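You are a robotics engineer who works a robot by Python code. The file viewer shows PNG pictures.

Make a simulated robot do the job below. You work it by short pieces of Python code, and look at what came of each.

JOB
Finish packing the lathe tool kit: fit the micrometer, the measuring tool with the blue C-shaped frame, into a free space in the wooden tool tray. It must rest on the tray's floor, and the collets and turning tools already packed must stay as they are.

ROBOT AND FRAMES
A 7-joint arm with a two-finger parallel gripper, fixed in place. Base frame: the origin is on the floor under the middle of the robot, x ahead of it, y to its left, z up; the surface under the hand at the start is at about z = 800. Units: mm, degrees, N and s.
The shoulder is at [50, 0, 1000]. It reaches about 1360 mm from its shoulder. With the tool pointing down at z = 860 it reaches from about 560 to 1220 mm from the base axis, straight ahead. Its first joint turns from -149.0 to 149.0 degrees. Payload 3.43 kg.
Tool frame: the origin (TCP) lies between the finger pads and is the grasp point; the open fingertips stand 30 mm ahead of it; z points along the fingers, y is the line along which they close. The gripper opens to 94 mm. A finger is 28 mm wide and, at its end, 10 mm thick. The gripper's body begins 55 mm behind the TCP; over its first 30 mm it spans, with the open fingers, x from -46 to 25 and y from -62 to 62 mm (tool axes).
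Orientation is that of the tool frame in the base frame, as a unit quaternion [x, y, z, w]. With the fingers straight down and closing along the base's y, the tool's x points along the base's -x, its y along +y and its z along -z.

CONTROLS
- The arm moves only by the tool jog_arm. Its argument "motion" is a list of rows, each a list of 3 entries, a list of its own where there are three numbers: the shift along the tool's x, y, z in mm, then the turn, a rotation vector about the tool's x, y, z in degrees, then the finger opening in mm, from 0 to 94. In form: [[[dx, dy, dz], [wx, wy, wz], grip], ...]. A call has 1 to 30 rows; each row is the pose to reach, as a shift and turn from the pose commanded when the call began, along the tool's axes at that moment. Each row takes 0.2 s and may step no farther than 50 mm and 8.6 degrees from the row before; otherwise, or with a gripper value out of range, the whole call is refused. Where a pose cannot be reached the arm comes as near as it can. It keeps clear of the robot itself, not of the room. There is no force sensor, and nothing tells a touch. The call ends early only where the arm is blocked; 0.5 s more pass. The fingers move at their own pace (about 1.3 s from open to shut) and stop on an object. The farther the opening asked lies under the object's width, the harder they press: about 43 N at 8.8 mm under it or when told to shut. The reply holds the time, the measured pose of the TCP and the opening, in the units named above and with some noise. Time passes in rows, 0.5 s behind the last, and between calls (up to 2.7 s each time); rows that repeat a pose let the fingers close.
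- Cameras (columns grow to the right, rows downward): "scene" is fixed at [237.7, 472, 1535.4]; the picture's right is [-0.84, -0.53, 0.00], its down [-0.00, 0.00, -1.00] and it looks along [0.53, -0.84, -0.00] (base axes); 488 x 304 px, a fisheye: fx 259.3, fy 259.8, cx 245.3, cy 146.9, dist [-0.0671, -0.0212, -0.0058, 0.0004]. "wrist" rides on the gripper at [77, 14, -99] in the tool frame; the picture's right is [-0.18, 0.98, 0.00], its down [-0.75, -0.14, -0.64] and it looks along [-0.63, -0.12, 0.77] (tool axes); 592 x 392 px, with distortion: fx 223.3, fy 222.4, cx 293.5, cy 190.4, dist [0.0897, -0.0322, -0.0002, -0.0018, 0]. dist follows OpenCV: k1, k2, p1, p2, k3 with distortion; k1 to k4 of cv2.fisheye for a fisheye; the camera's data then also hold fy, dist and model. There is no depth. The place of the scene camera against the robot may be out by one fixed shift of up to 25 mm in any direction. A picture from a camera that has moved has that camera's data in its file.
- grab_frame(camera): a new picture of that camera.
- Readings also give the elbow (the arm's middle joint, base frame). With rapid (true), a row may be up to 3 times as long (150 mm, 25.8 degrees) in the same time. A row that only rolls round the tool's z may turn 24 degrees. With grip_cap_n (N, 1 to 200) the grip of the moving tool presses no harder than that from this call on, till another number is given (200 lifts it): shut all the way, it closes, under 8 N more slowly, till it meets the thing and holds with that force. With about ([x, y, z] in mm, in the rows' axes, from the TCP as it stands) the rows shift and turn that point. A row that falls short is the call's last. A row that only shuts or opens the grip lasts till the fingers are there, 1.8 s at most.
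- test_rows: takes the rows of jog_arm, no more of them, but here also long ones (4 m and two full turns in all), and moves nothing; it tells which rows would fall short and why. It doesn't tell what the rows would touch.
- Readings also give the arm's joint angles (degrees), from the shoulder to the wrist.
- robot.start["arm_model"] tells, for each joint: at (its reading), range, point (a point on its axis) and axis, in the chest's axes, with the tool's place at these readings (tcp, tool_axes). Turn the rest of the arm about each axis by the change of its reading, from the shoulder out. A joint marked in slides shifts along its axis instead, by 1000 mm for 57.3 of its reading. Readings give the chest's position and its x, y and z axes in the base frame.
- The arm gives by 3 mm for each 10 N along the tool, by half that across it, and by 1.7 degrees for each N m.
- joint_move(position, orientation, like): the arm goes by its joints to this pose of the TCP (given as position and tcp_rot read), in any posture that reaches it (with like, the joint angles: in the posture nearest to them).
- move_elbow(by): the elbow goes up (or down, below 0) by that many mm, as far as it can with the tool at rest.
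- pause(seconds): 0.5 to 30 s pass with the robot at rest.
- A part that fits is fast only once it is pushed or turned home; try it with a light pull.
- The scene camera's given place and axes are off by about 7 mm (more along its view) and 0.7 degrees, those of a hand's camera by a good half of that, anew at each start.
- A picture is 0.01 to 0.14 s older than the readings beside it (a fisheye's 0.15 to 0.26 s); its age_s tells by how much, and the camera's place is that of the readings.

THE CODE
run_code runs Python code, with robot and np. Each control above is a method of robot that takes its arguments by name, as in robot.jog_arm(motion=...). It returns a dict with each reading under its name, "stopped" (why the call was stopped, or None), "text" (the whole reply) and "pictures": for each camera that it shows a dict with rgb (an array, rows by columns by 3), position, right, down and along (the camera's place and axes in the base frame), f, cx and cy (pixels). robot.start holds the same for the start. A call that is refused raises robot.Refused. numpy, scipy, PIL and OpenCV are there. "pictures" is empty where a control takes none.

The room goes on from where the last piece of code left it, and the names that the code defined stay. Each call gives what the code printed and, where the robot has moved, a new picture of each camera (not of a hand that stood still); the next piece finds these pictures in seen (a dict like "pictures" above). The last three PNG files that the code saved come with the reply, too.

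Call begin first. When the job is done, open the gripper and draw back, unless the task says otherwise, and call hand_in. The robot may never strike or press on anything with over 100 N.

Request:
begin()

```text
The code runs in /workdir/runs/start0.
time_s: 0.0
position: [167.1, -758.5, 1060.4]
tcp_rot: [0.0, 1.0, 0.0, 0.0]
finger_gap: 94.1
joint angles: [81.3, 108.7, 8.3, 9.5, 0.0, -108.7, -81.3]
elbow: [155.8, -665.9, 1229.0]
chest position: [-0.6, 0.6, 999.2]
chest axes: [[1.0, 0.0004, 0.0], [-0.0004, 1.0, 0.0], [0.0, 0.0, 1.0]]
at 0 s; pictures: scene, wrist
```

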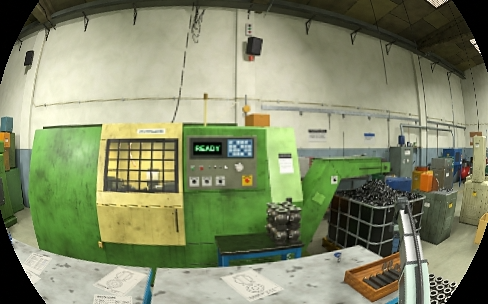

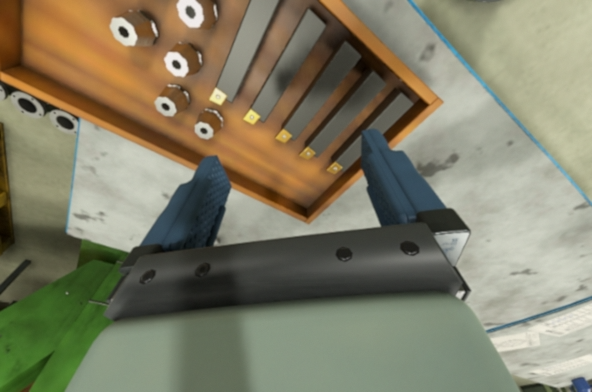

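```python
import numpy as np, cv2
from PIL import Image
s=robot.start
for k,v in s.items():
    if k!='pictures': print(k,v)
for c,p in s['pictures'].items():
    print(c,{k:v for k,v in p.items() if k!='rgb'})
    Image.fromarray(p['rgb']).resize((p['rgb'].shape[1]*3,p['rgb'].shape[0]*3),Image.LANCZOS).save(c+'0.png')
```

```text
stopped None
text time_s: 0.0
position: [167.1, -758.5, 1060.4]
tcp_rot: [0.0, 1.0, 0.0, 0.0]
finger_gap: 94.1
joint angles: [81.3, 108.7, 8.3, 9.5, 0.0, -108.7, -81.3]
elbow: [155.8, -665.9, 1229.0]
chest position: [-0.6, 0.6, 999.2]
chest axes: [[1.0, 0.0004, 0.0], [-0.0004, 1.0, 0.0], [0.0, 0.0, 1.0]]
time_s 0.0
position [167.1, -758.5, 1060.4]
tcp_rot [0.0, 1.0, 0.0, 0.0]
finger_gap 94.1
joint angles [81.3, 108.7, 8.3, 9.5, 0.0, -108.7, -81.3]
elbow [155.8, -665.9, 1229.0]
chest position [-0.6, 0.6, 999.2]
chest axes [[1.0, 0.0004, 0.0], [-0.0004, 1.0, 0.0], [0.0, 0.0, 1.0]]
arm_model {'at': [81.29, 108.7, 8.27, 9.53, 0.0, -108.7, -81.3], 'range': [[-147.0, 147.0], [38.0, 138.0], [0.0, 19.0], [0.0, 19.0], [-164.0, 164.0], [-115.0, 115.0], [-172.0, 172.0]], 'point': [[50.0, 0.0, -130.0], [50.0, 0.0, 0.0], [125.2, -490.9, 168.1], [151.9, -665.3, 227.8], [151.9, -665.3, 227.8], [166.2, -758.9, 259.9], [166.3, -758.9, 194.9]], 'axis': [[0.0, 0.0, -1.0], [-0.9885, -0.1514, 0.0], [0.1434, -0.9363, 0.3206], [0.1434, -0.9363, 0.3206], [0.1434, -0.9363, 0.3206], [-0.9885, -0.1514, 0.0], [0.0001, -0.0001, -1.0]], 'slides': [False, False, True, True, False, False, False], 'tcp': [166.3, -758.9, 59.9], 'tool_axes': [[-1.0, -0.0002, -0.0001], [-0.0002, 1.0, -0.0001], [0.0001, -0.0001, -1.0]]}
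scene {'position': array([ 237.7,  472. , 1535.4]), 'right': array([-0.845 , -0.5347,  0.    ]), 'down': array([-4.e-04,  7.e-04, -1.e+00]), 'along': array([ 5.347e-01, -8.450e-01, -8.000e-04]), 'f': 259.3, 'cx': 245.3, 'cy': 146.9, 'fy': 259.8, 'dist': array([-0.0671, -0.0212, -0.0058,  0.0004]), 'model': 'fisheye', 'age_s': 0.199}
wrist {'position': array([  88.8, -744.9, 1158.5]), 'right': array([1.828e-01, 9.831e-01, 7.000e-04]), 'down': array([ 0.7545, -0.1408,  0.641 ]), 'along': array([ 0.6303, -0.1166, -0.7676]), 'f': 223.3, 'cx': 293.5, 'cy': 190.4, 'fy': 222.4, 'dist': array([ 0.0897, -0.0322, -0.0002, -0.0018,  0.    ]), 'model': 'radial', 'age_s': 0.095}
at 0 s; pictures: scene0.png, wrist0.png
```

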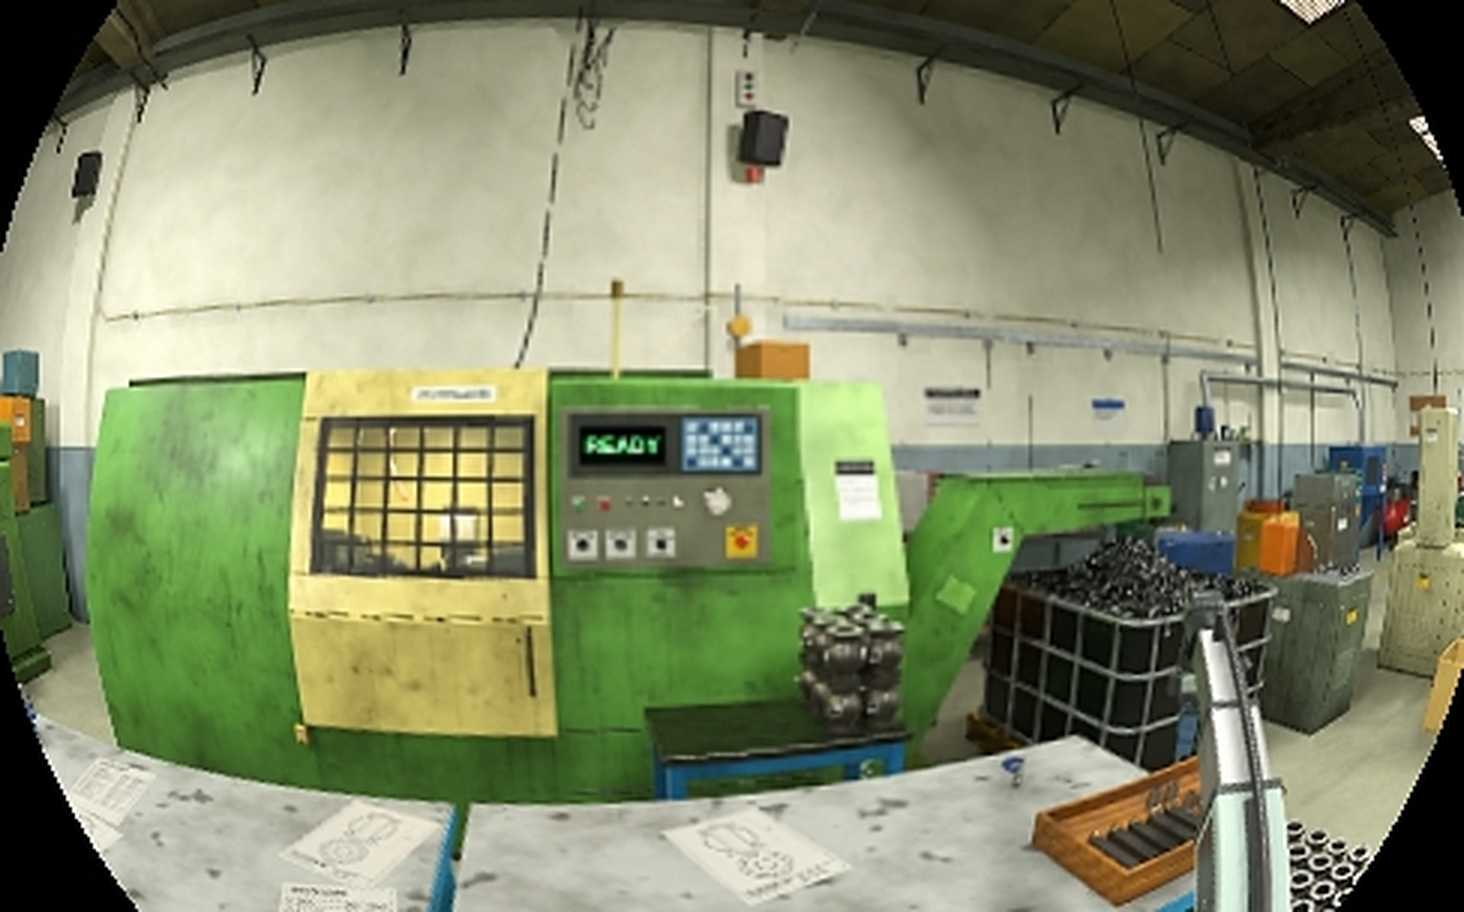

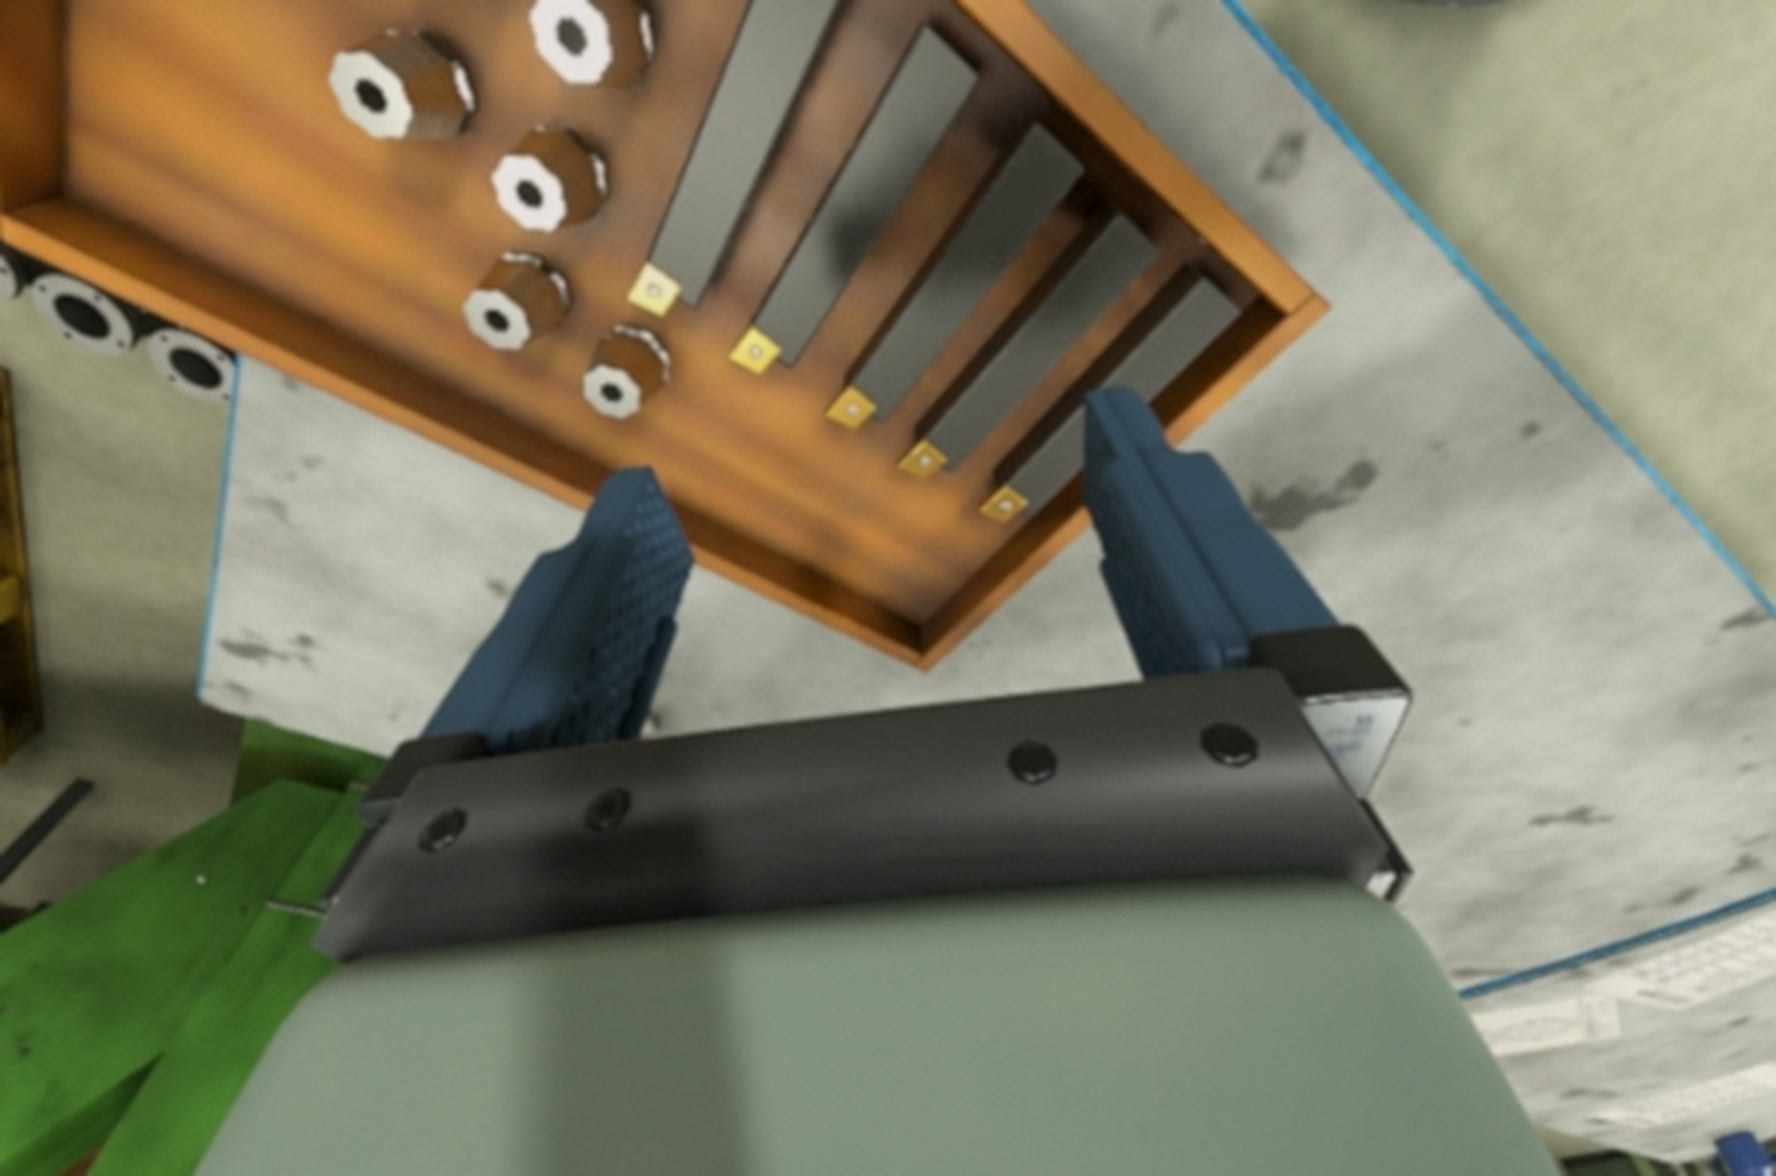

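```python
from scipy.spatial.transform import Rotation as Rot
def Kmat(p): return np.array([[p['f'],0,p['cx']],[0,p.get('fy',p['f']),p['cy']],[0,0,1.]])
def Rcam(p): return np.stack([p['right'],p['down'],p['along']],1)
def ray(p,uv):
    uv=np.array(uv,float).reshape(-1,1,2)
    if p.get('model')=='fisheye': n=cv2.fisheye.undistortPoints(uv,Kmat(p),np.array(p['dist']))
    else: n=cv2.undistortPointsIter(uv,Kmat(p),np.array(p['dist']),None,None,(3,100,1e-9))
    n=n.reshape(-1,2); d=np.c_[n,np.ones(len(n))]@Rcam(p).T
    return d/np.linalg.norm(d,axis=1,keepdims=True)
def onz(p,uv,z):
    d=ray(p,uv); o=np.array(p['position']); t=(z-o[2])/d[:,2]
    return o+d*t[:,None]
def proj(p,X):
    X=np.array(X,float).reshape(-1,3); c=(X-np.array(p['position']))@Rcam(p)
    if p.get('model')=='fisheye': uv,_=cv2.fisheye.projectPoints(c.reshape(-1,1,3),np.zeros(3),np.zeros(3),Kmat(p),np.array(p['dist']))
    else: uv,_=cv2.projectPoints(c,np.zeros(3),np.zeros(3),Kmat(p),np.array(p['dist']))
    return uv.reshape(-1,2)
def save(p,name,k=3,box=None):
    im=Image.fromarray(p['rgb'])
    if box: im=im.crop(box)
    im.resize((im.width*k,im.height*k),Image.LANCZOS).save(name)
np.set_printoptions(precision=1,suppress=True)
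S0=s['pictures']['scene'];W0=s['pictures']['wrist']
print('mic',onz(S0,[(338,256)],805))
print('tray',onz(S0,[(344.5,271.5),(372,293),(399,252)],850))
print('bench',onz(S0,[(358,245),(155,268),(398,297)],800))
print('tray wrist',onz(W0,[(1,73),(308,223),(443,102)],850))
print('bench wrist',onz(W0,[(66,232),(80,118),(409,1),(591,204)],800))
save(S0,'a.png',8,(320,230,420,304))
```

```text
mic [[  520.7 -1136.1   805. ]]
tray [[  414.3  -828.    850. ]
 [  220.4  -613.1   850. ]
 [   84.1 -1160.4   850. ]]
bench [[  414.8 -1387.9   800. ]
 [ 1420.5  -371.2   800. ]
 [   63.2  -652.7   800. ]]
tray wrist [[   97.6 -1101.3   850. ]
 [  433.4  -778.5   850. ]
 [  228.8  -570.5   850. ]]
bench wrist [[  410.7 -1338.8   800. ]
 [  175.5 -1101.4   800. ]
 [  119.6  -610.6   800. ]
 [  533.7  -195.6   800. ]]
at 0 s; pictures: a.png
```

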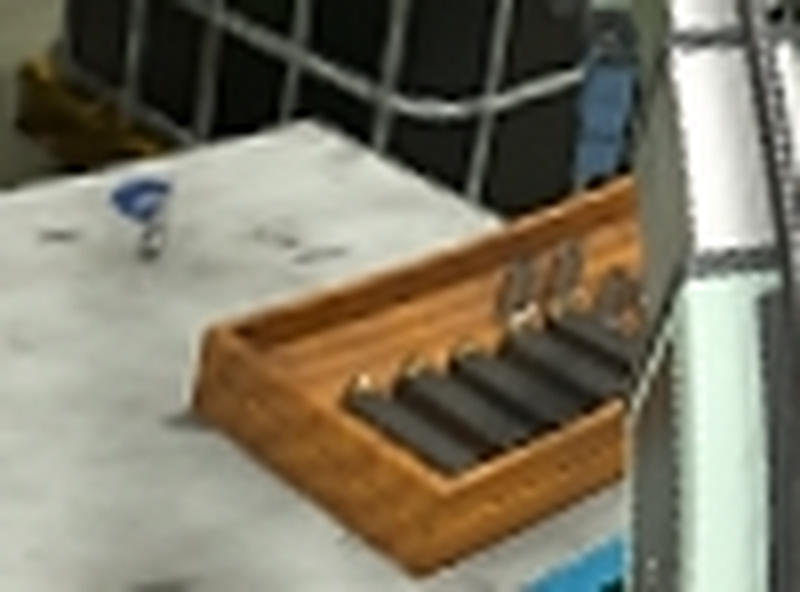

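```python
R0=np.diag([-1.,1,-1])
cmd={'p':np.array(s['position'],float),'R':Rot.from_quat(s['tcp_rot']).as_matrix(),'g':94.}
def Rz(a): return Rot.from_euler('z',a,degrees=True).as_matrix()
def down(psi,tilt=0,roll=0):
    # yaw about base z; tilt about tool y; roll about tool x
    return Rz(psi)@R0@Rot.from_euler('y',tilt,degrees=True).as_matrix()@Rot.from_euler('x',roll,degrees=True).as_matrix()
def mkrows(p,R,g,step=35,astep=7,n=None):
    p=np.array(p,float); dp=cmd['R'].T@(p-cmd['p']); w=Rot.from_matrix(cmd['R'].T@R).as_rotvec(degrees=True)
    if n is None: n=int(max(1,np.ceil(np.linalg.norm(dp)/step),np.ceil(np.linalg.norm(w)/astep)))
    return [[list(map(float,dp*i/n)),list(map(float,w*i/n)),float(g)] for i in range(1,n+1)]
last={}
def report(r):
    Rm=Rot.from_quat(r['tcp_rot']).as_matrix()
    print('t',r['time_s'],'pos',r['position'],'err',np.array(r['position'])-cmd['p'],'rot err',Rot.from_matrix(Rm@cmd['R'].T).as_rotvec(degrees=True),'gap',r['finger_gap'],'J',r['joint angles'],'stopped',r['stopped'])
def go(p=None,R=None,g=None,step=35,astep=7,hold=1,**kw):
    p=cmd['p'] if p is None else np.array(p,float); R=cmd['R'] if R is None else R; g=cmd['g'] if g is None else g
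    while True:
        rows=mkrows(p,R,g,step,astep)
        part=rows[:30-hold]; done=len(part)==len(rows)
        r=robot.jog_arm(motion=part+[part[-1]]*(hold if done else 0),**kw)
        cmd['p']=cmd['p']+cmd['R']@np.array(part[-1][0]); cmd['R']=cmd['R']@Rot.from_rotvec(part[-1][1],degrees=True).as_matrix(); cmd['g']=g
        last['r']=r
        if done or r['stopped']: break
    report(r)
    if r['stopped']: print(r['text'])
    return r
def test(p,R,g=None):
    rows=mkrows(p,R,cmd['g'] if g is None else g,n=1)
    return robot.test_rows(motion=rows)['text']
def grab(c='wrist'):
    r=robot.grab_frame(camera=c); p=r['pictures'][c]; p['tcp']=np.array(r.get('position',cmd['p'])); 
    if 'tcp_rot' in r: p['tcpR']=Rot.from_quat(r['tcp_rot']).as_matrix()
    return p
V={}
print(test([60,-800,1200],down(0)))
r=go([60,-800,1200],down(0))
V['a']=grab(); save(V['a'],'a.png')
print(r['text'])
```

```text
would fall short: row 1 (row 1: joint 6 at its end (1 is at the shoulder); short by 13.0 mm and 1.0 degrees; no clear posture reaches the last pose from here; it does with the tool turned by [-15.0, 0.0, 0.0] degrees about the base axes)
t 1.7 pos [64.5, -798.9, 1191.1] err [ 4.5  1.1 -8.9] rot err [-1.1  0.   0.1] gap 94.1 J [88.9, 116.2, 10.4, 11.7, -0.1, -115.1, -89.0] stopped None
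time_s: 1.7
position: [64.5, -798.9, 1191.1]
tcp_rot: [-0.001, 1.0, -0.01, 0.0]
finger_gap: 94.1
joint angles: [88.9, 116.2, 10.4, 11.7, -0.1, -115.1, -89.0]
elbow: [63.2, -706.7, 1347.5]
out of reach, approached as far as the arm can: row 6 (row 6: joint 6 at its end (1 is at the shoulder); short by 11.0 mm and 1.0 degrees)
joints allow a turn about the tool's z of: [40.0, -80.0]
chest position: [-0.6, 0.6, 999.2]
chest axes: [[1.0, 0.0, 0.0], [0.0, 1.0, 0.0], [0.0, 0.0, 1.0]]
at 2 s; pictures: scene, wrist, a.png
```

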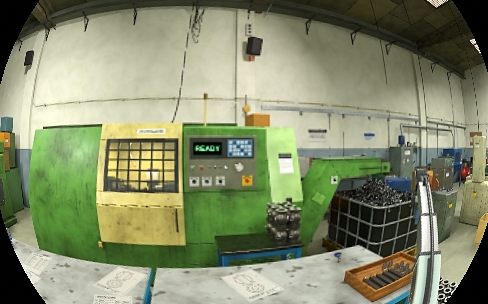

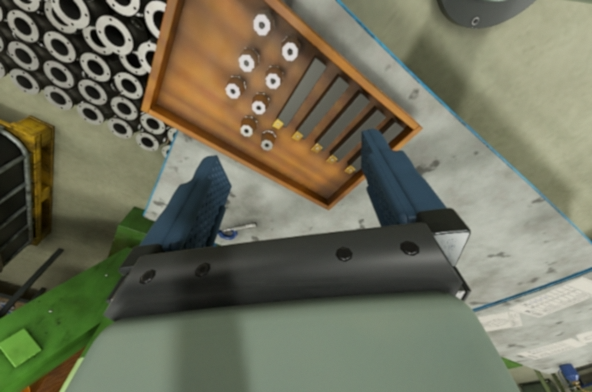

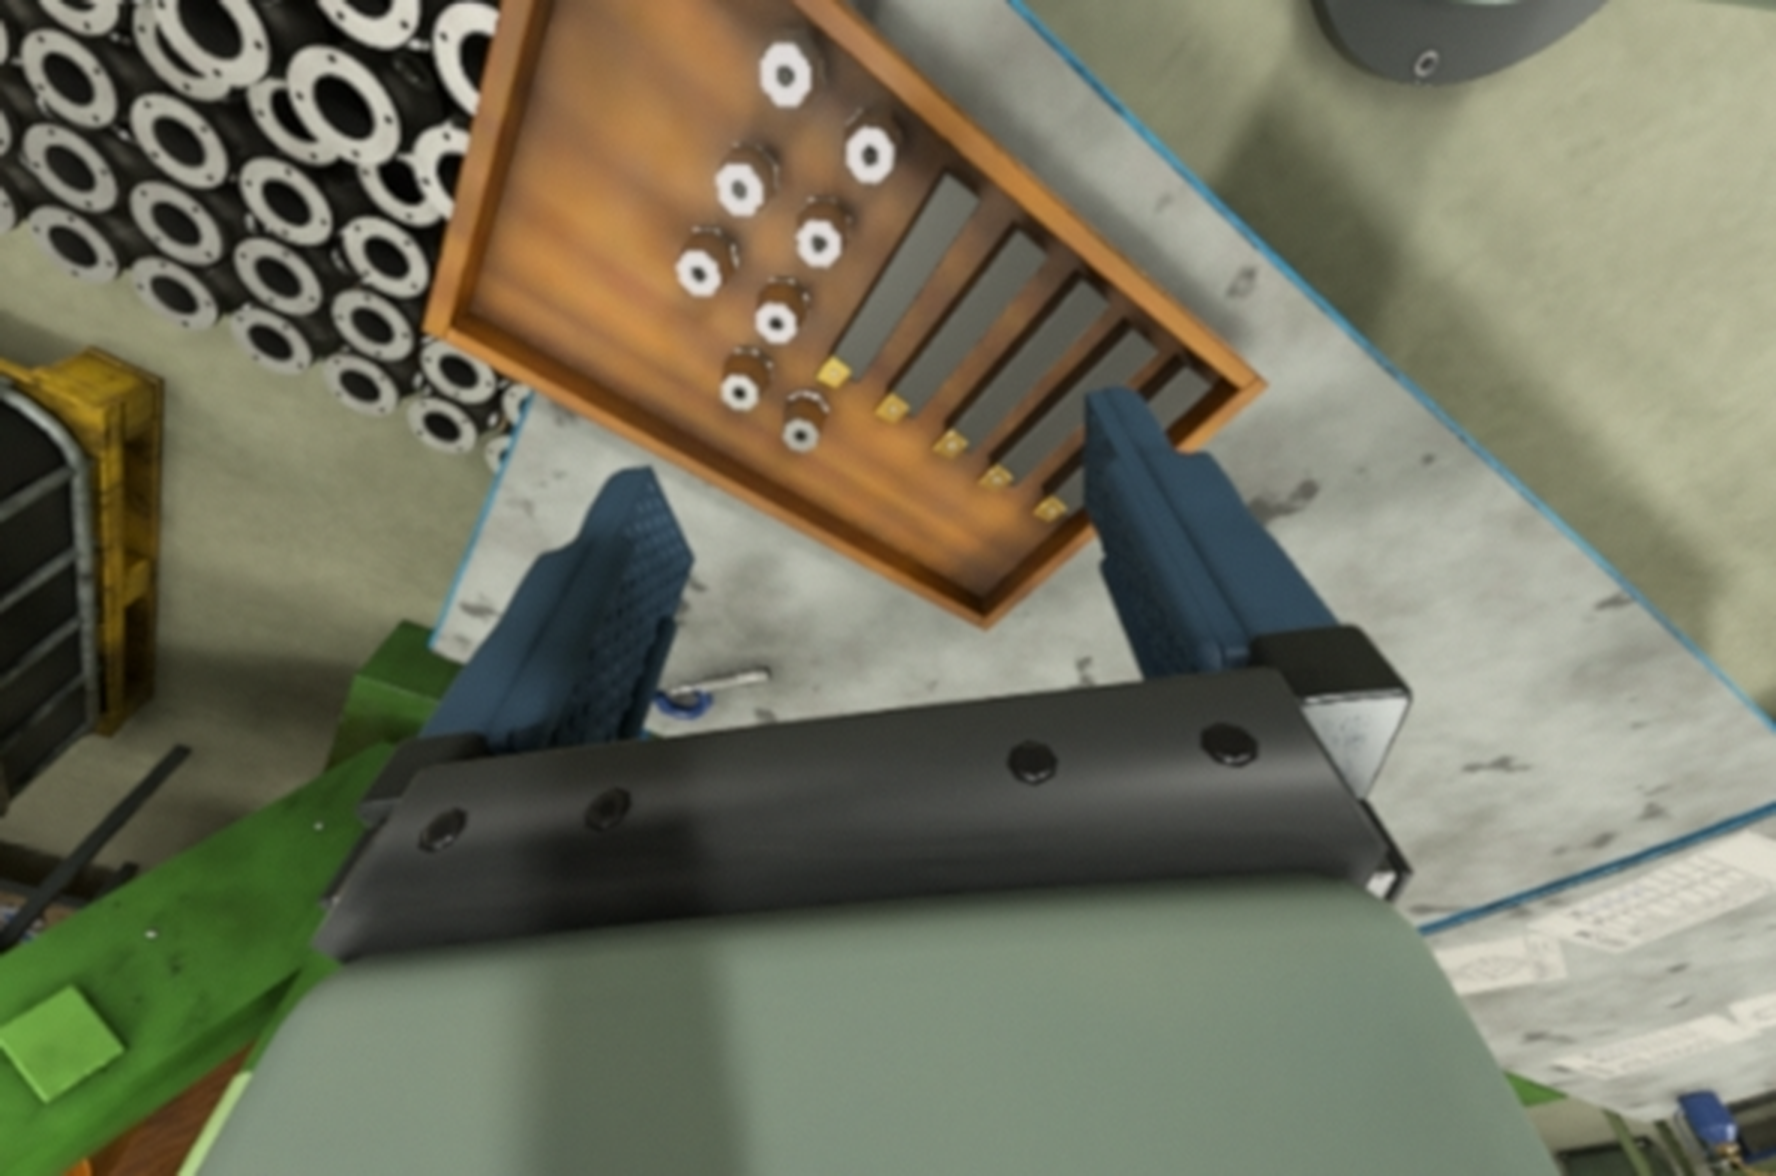

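```python
def tri(obs):
    A=np.zeros((3,3));b=np.zeros(3)
    for p,uv in obs:
        d=ray(p,[uv])[0];M=np.eye(3)-np.outer(d,d);A+=M;b+=M@np.array(p['position'])
    X=np.linalg.solve(A,b)
    return X,[np.round(np.linalg.norm(proj(p,X)[0]-uv),1) for p,uv in obs]
def u3(x,y,k=3,o=(0,0)): return np.array([(x+.5)/k-.5+o[0],(y+.5)/k-.5+o[1]])
A=V['a']
print({k:v for k,v in A.items() if k!='rgb'})
print(tri([(W0,u3(924,673)),(A,u3(987,630))]))
print(tri([(W0,u3(1330,305)),(A,u3(1268,383))]))
print(tri([(W0,u3(-10,230)),(A,u3(423,332))]))
print('collet',tri([(W0,u3(372,95)),(A,u3(698,273))]),tri([(W0,u3(495,320)),(A,u3(738,392))]),tri([(W0,u3(611,392)),(A,u3(800,435))]))
print('insert',tri([(W0,u3(654,290)),(A,u3(834,372))]),tri([(W0,u3(1003,505)),(A,u3(1050,510))]))
print('bench corner',tri([(W0,u3(198,698)),(A,u3(430,645))]))
print('mic',onz(A,[u3(685,705),u3(767,676)],808))
print('bench edge',onz(A,[u3(430,645),u3(530,395),u3(1010,0),u3(1775,730)],800))
```

```text
{'position': array([ -13.1, -782.3, 1290.3]), 'right': array([ 0.2,  1. , -0. ]), 'down': array([ 0.8, -0.1,  0.6]), 'along': array([ 0.6, -0.1, -0.8]), 'f': 223.3, 'cx': 293.5, 'cy': 190.4, 'fy': 222.4, 'dist': array([ 0.1, -0. , -0. , -0. ,  0. ]), 'model': 'radial', 'age_s': 0.101, 'tcp': array([  60., -800., 1200.])}
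(array([ 403.3, -776.1,  879.8]), [np.float64(0.2), np.float64(0.2)])
(array([ 221.7, -578.5,  863.9]), [np.float64(0.0), np.float64(0.1)])
(array([   99.9, -1115.5,   846.1]), [np.float64(0.2), np.float64(0.1)])
collet (array([  86.6, -917.5,  873.3]), [np.float64(0.2), np.float64(0.1)]) (array([ 160.7, -918.7,  873.9]), [np.float64(0.1), np.float64(0.0)]) (array([ 197.2, -886.5,  875. ]), [np.float64(0.1), np.float64(0.1)])
insert (array([ 163. , -855.3,  861.6]), [np.float64(0.0), np.float64(0.0)]) (array([ 288. , -719.5,  877.3]), [np.float64(0.3), np.float64(0.2)])
bench corner (array([  418.8, -1355.6,   790.2]), [np.float64(0.5), np.float64(0.4)])
mic [[  539.  -1119.    808. ]
 [  507.5 -1014.5   808. ]]
bench edge [[  408.8 -1343.6   800. ]
 [  168.3 -1101.3   800. ]
 [    4.2  -723.7   800. ]
 [  771.9    42.1   800. ]]
at 2 s; pictures: none, as the robot has not moved
```

```python
def sync(r):
    cmd['p']=np.array(r['position'],float); cmd['R']=Rot.from_quat(r['tcp_rot']).as_matrix()
def grab(c='wrist'):
    r=robot.grab_frame(camera=c); p=r['pictures'][c]; l=last['r']
    p['tcp']=np.array(l['position']); p['tcpR']=Rot.from_quat(l['tcp_rot']).as_matrix()
    return p
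sync(last['r'])
print(test([0,-950,1100],down(0)))
r=go([0,-950,1100],down(0))
V['b']=grab(); save(V['b'],'b.png')
```

```text
every row is in reach
t 3.3 pos [1.4, -950.3, 1099.5] err [ 1.4 -0.3 -0.5] rot err [ 0.2  0.1 -0. ] gap 94.1 J [92.9, 107.4, 13.7, 14.9, -0.1, -107.7, -92.9] stopped None
at 3 s; pictures: scene, wrist, b.png
```

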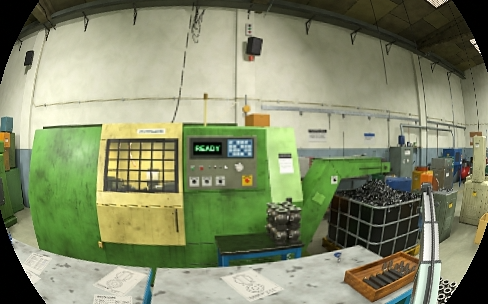

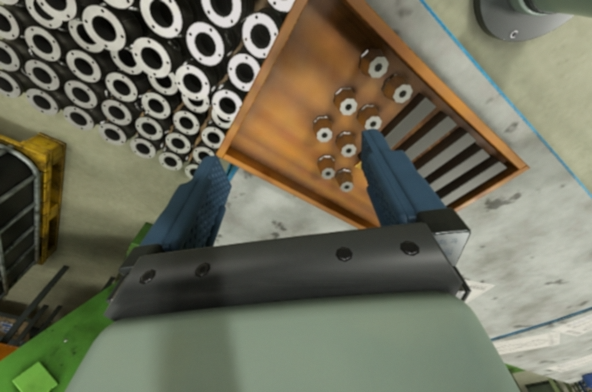

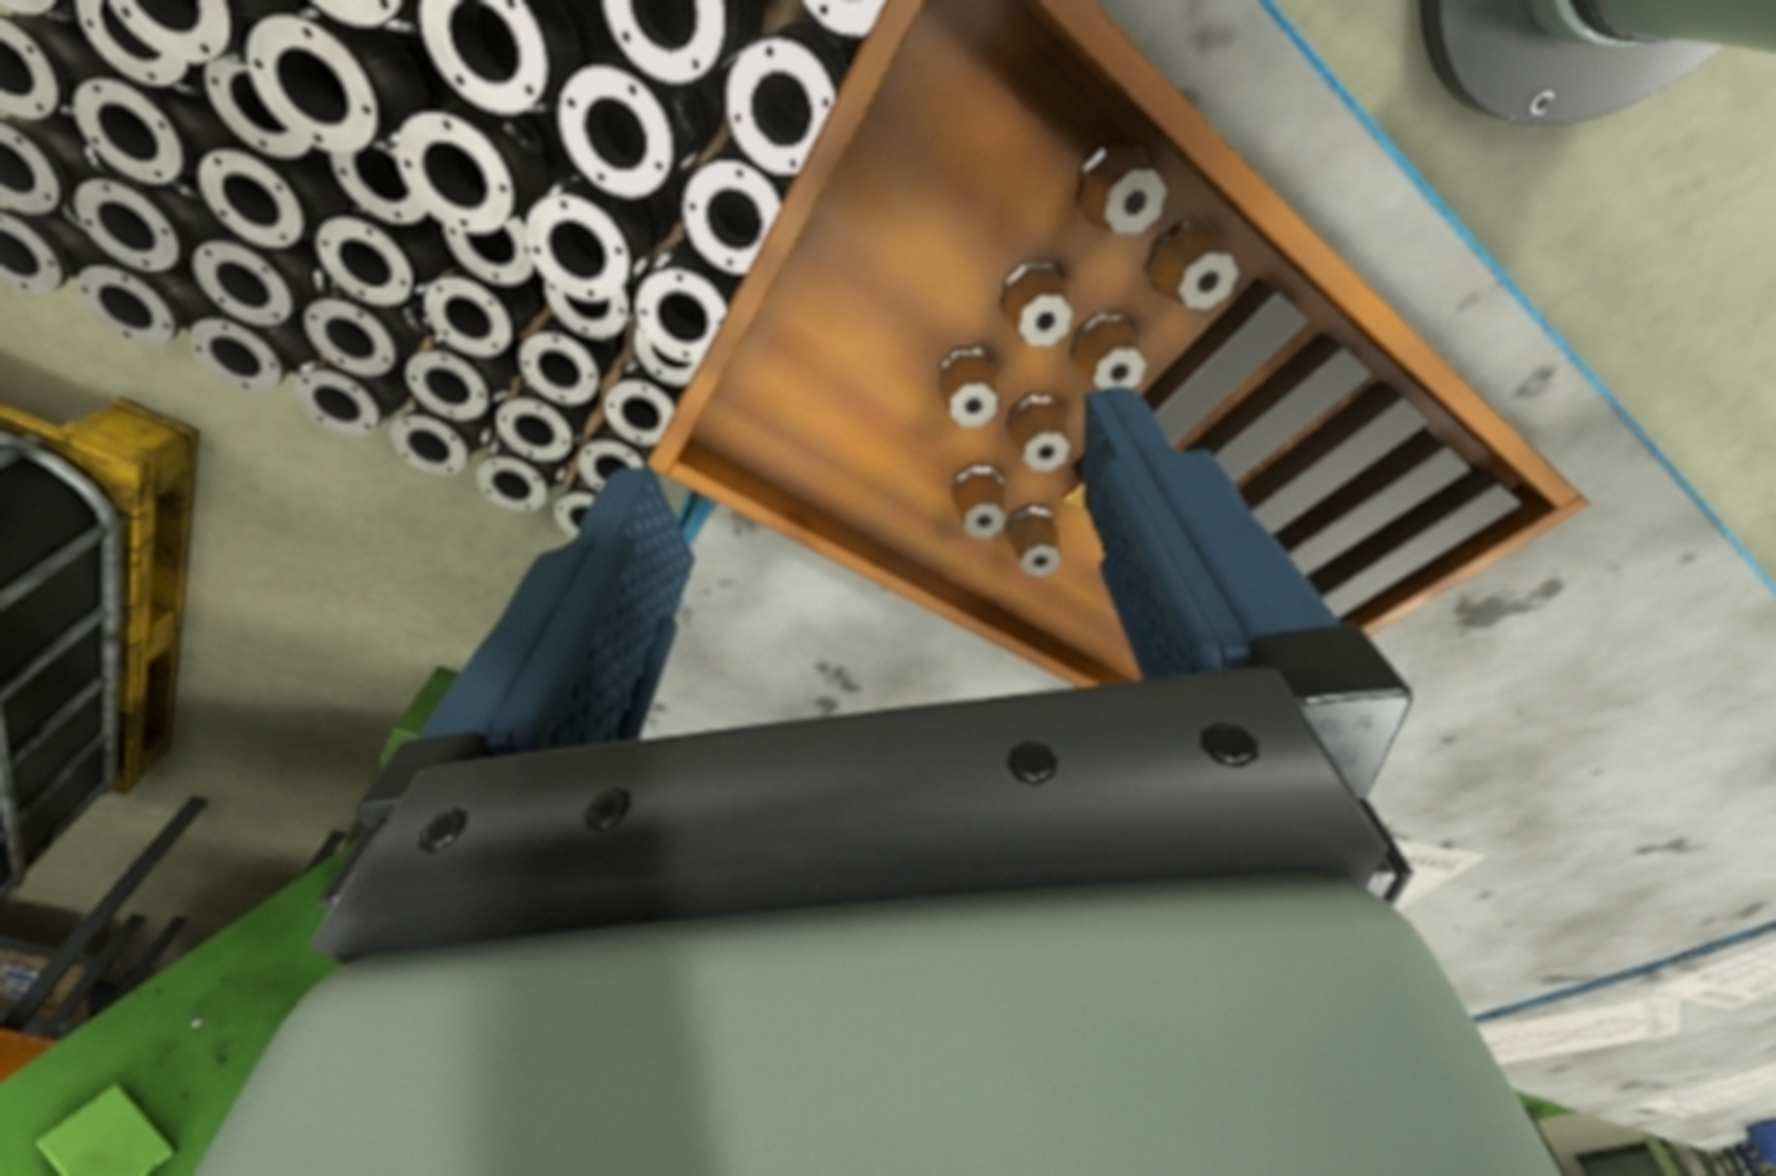

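```python
B=V['b']
print(tri([(W0,u3(1330,305)),(A,u3(1268,383)),(B,u3(1589,503))]))
print(tri([(A,u3(423,332)),(B,u3(648,467))]))
print('collet',tri([(W0,u3(372,95)),(A,u3(698,273)),(B,u3(973,404))]),tri([(W0,u3(495,320)),(A,u3(738,392)),(B,u3(984,520))]),tri([(W0,u3(611,392)),(A,u3(800,435)),(B,u3(1039,560))]))
print('collet',tri([(A,u3(785,75)),(B,u3(1135,201))]),tri([(A,u3(739,189)),(B,u3(1044,320))]))
print(test([430,-1020,1050],down(0)))
r=go([430,-1020,1050],down(0))
V['c']=grab(); save(V['c'],'c.png')
```

```text
(array([ 221.5, -579. ,  864.6]), [np.float64(0.2), np.float64(0.1), np.float64(0.3)])
(array([   94.6, -1099.3,   867.9]), [np.float64(0.0), np.float64(0.0)])
collet (array([  86.5, -917. ,  874.2]), [np.float64(0.2), np.float64(0.2), np.float64(0.1)]) (array([ 160. , -917.7,  875.8]), [np.float64(0.3), np.float64(0.2), np.float64(0.2)]) (array([ 197.5, -886.7,  874.4]), [np.float64(0.1), np.float64(0.1), np.float64(0.1)])
collet (array([   8.4, -841.7,  874.4]), [np.float64(0.1), np.float64(0.1)]) (array([  50.3, -879.9,  874.1]), [np.float64(0.0), np.float64(0.1)])
every row is in reach
t 6.3 pos [429.8, -1019.1, 1049.6] err [-0.2  0.9 -0.4] rot err [0.1 0.3 0. ] gap 94.1 J [69.5, 102.9, 17.2, 18.2, -0.2, -103.1, -69.5] stopped None
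at 6 s; pictures: scene, wrist, c.png
```

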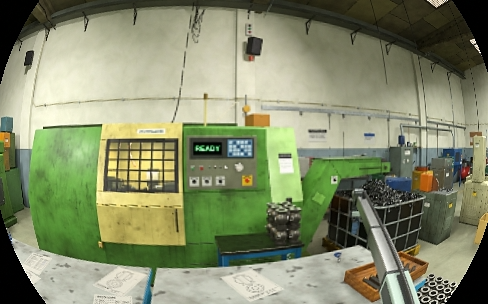

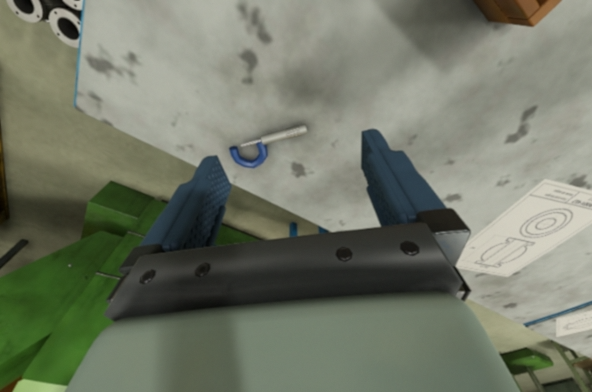

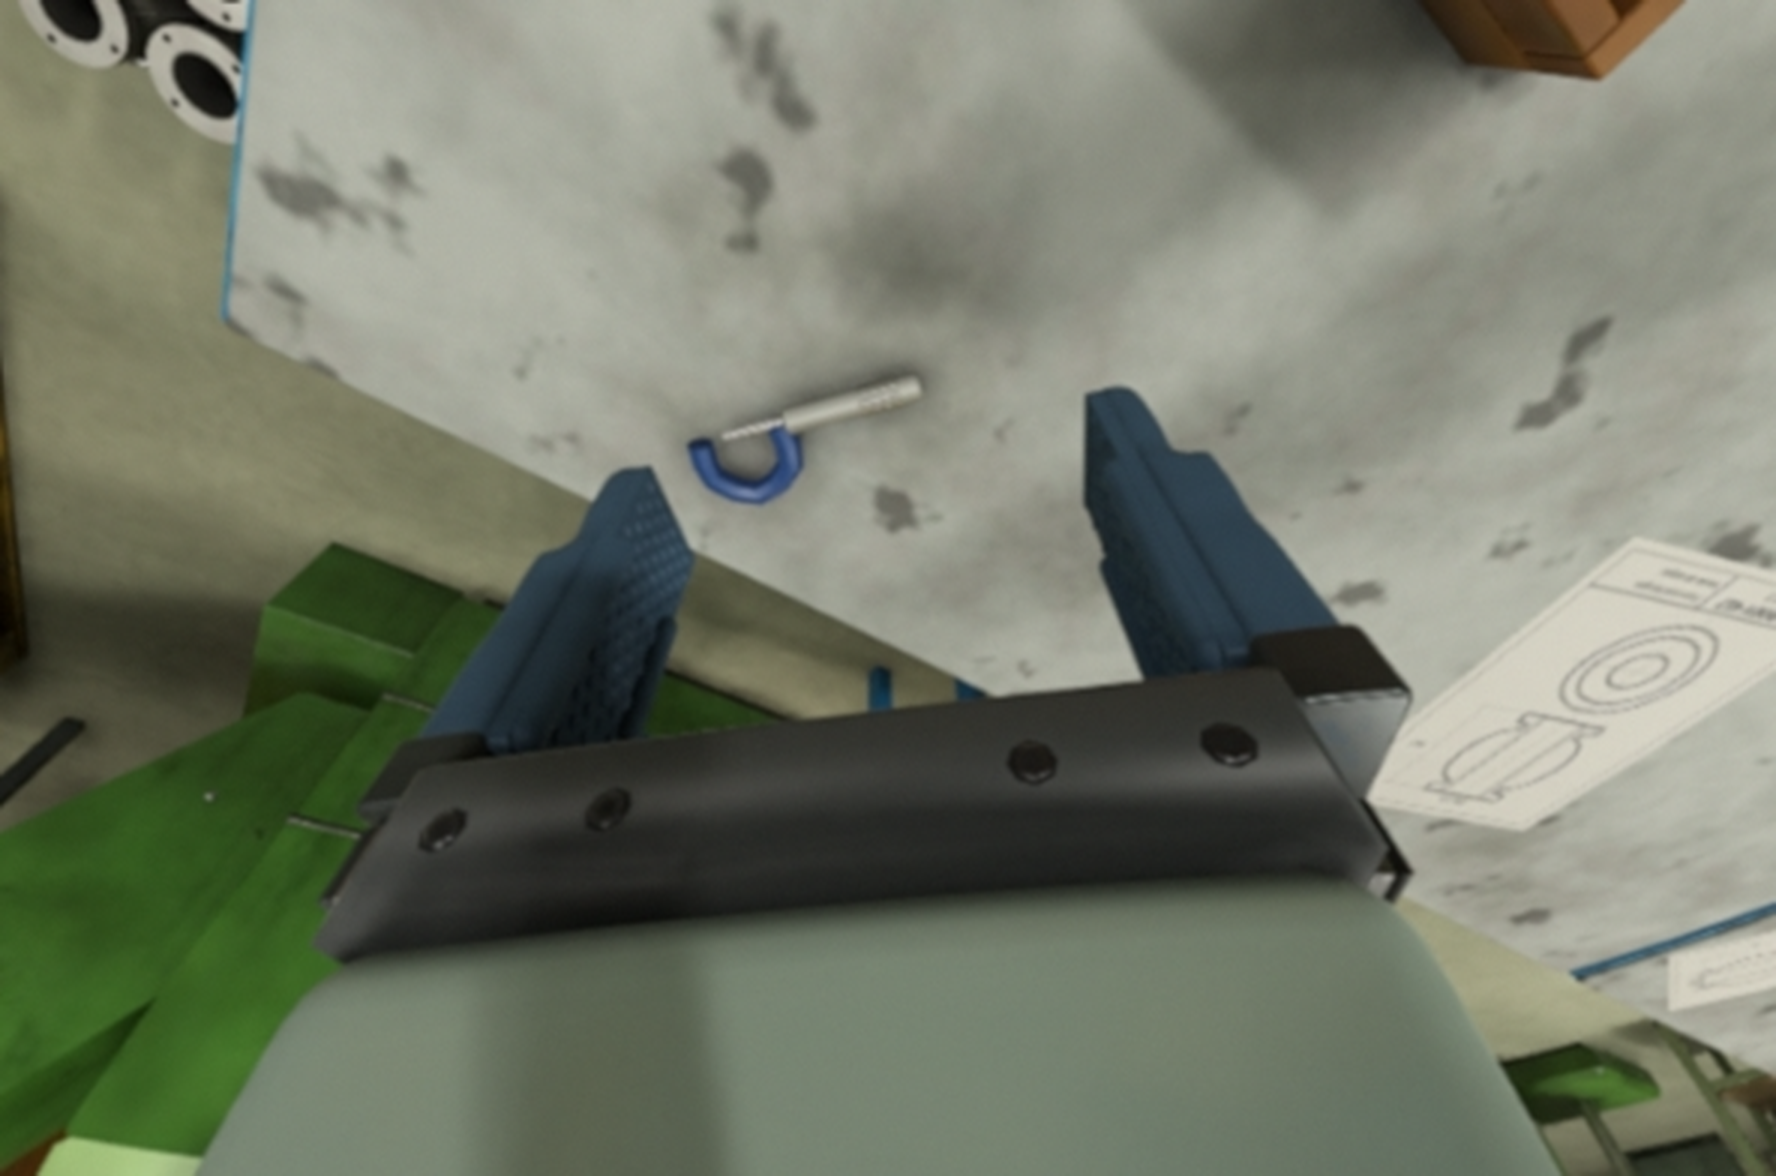

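```python
C=V['c']
print('thimble end',tri([(A,u3(768,676)),(C,u3(920,386))]))
print('bench corner',tri([(W0,u3(198,698)),(A,u3(430,645)),(C,u3(223,320))]))
print('tray corner',tri([(W0,u3(924,673)),(A,u3(987,630)),(C,u3(1601,79))]))
print('stain',tri([(A,u3(765,716)),(C,u3(896,508))]), tri([(A,u3(1086,668)),(C,u3(1570,385))]))
print(onz(C,[u3(920,386),u3(785,421),u3(724,437),u3(699,443),u3(757,494),u3(793,458)],808))
save(C,'c.png',10,(215,105,325,185))
for x,y in [(510,-1060),(515,-1080),(520,-1100)]:
    print(x,y,test([x,y,835],down(-80)))
```

```text
thimble end (array([  506.3, -1012.8,   809.3]), [np.float64(0.0), np.float64(0.0)])
bench corner (array([  420.2, -1357.4,   788.6]), [np.float64(0.6), np.float64(0.4), np.float64(0.4)])
tray corner (array([ 419. , -776.6,  865.5]), [np.float64(0.7), np.float64(0.4), np.float64(0.7)])
stain (array([  587. , -1040.9,   798.1]), [np.float64(0.4), np.float64(0.8)]) (array([ 581.6, -670.4,  786.6]), [np.float64(1.5), np.float64(3.2)])
[[  506.9 -1012.9   808. ]
 [  513.4 -1089.3   808. ]
 [  516.8 -1125.5   808. ]
 [  518.  -1140.5   808. ]
 [  556.5 -1118.9   808. ]
 [  536.6 -1091.2   808. ]]
510 -1060 every row is in reach
515 -1080 would fall short: row 1 (row 1: joint 3, 4 at its end (1 is at the shoulder); short by 9.0 mm and 3.0 degrees; no clear posture reaches the last pose from here)
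520 -1100 would fall short: row 1 (row 1: joint 3, 4 at its end (1 is at the shoulder); short by 59.0 mm and 19.0 degrees; no clear posture reaches the last pose from here)
at 6 s; pictures: scene, wrist, c.png
```

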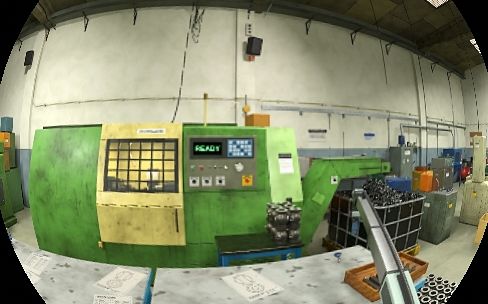

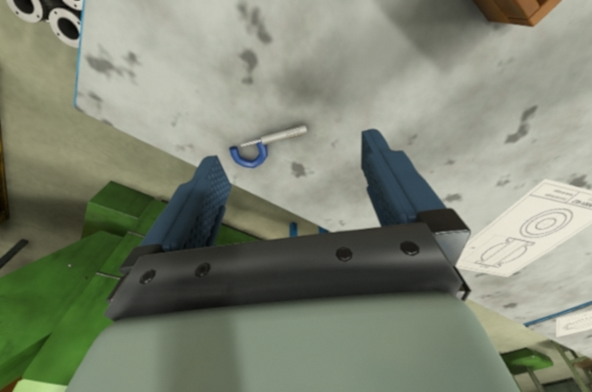

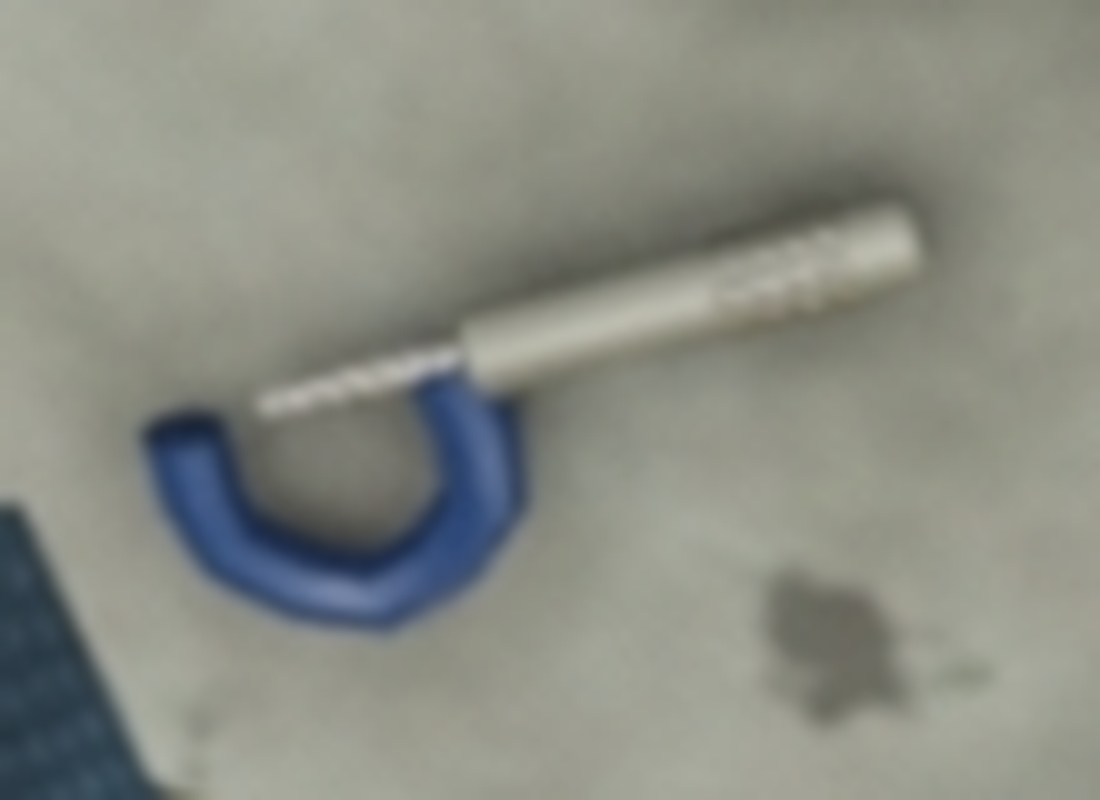

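```python
r=go([200,-900,1050],down(-45))
V['d']=grab(); save(V['d'],'d.png')
r=go([44,-967,1000],down(-45))
V['e']=grab(); save(V['e'],'e.png')
r=go([-40,-900,1020],down(-45))
V['f']=grab(); save(V['f'],'f.png')
```

```text
t 8.4 pos [200.8, -898.1, 1049.1] err [ 0.8  1.9 -0.9] rot err [ 0.  -0.3 -0.2] gap 94.1 J [80.5, 105.3, 12.3, 13.2, 0.2, -105.3, -35.1] stopped None
t 10.0 pos [44.7, -965.4, 999.9] err [ 0.7  1.6 -0.1] rot err [ 0.1 -0.3 -0. ] gap 94.1 J [90.4, 101.7, 13.5, 14.4, 0.2, -101.8, -45.2] stopped None
t 11.3 pos [-38.5, -897.4, 1019.2] err [ 1.5  2.6 -0.8] rot err [ 0.  -0.3 -0. ] gap 94.1 J [95.7, 103.7, 11.8, 12.7, 0.2, -103.7, -50.4] stopped None
at 11 s; pictures: scene, wrist, d.png, e.png, f.png
```

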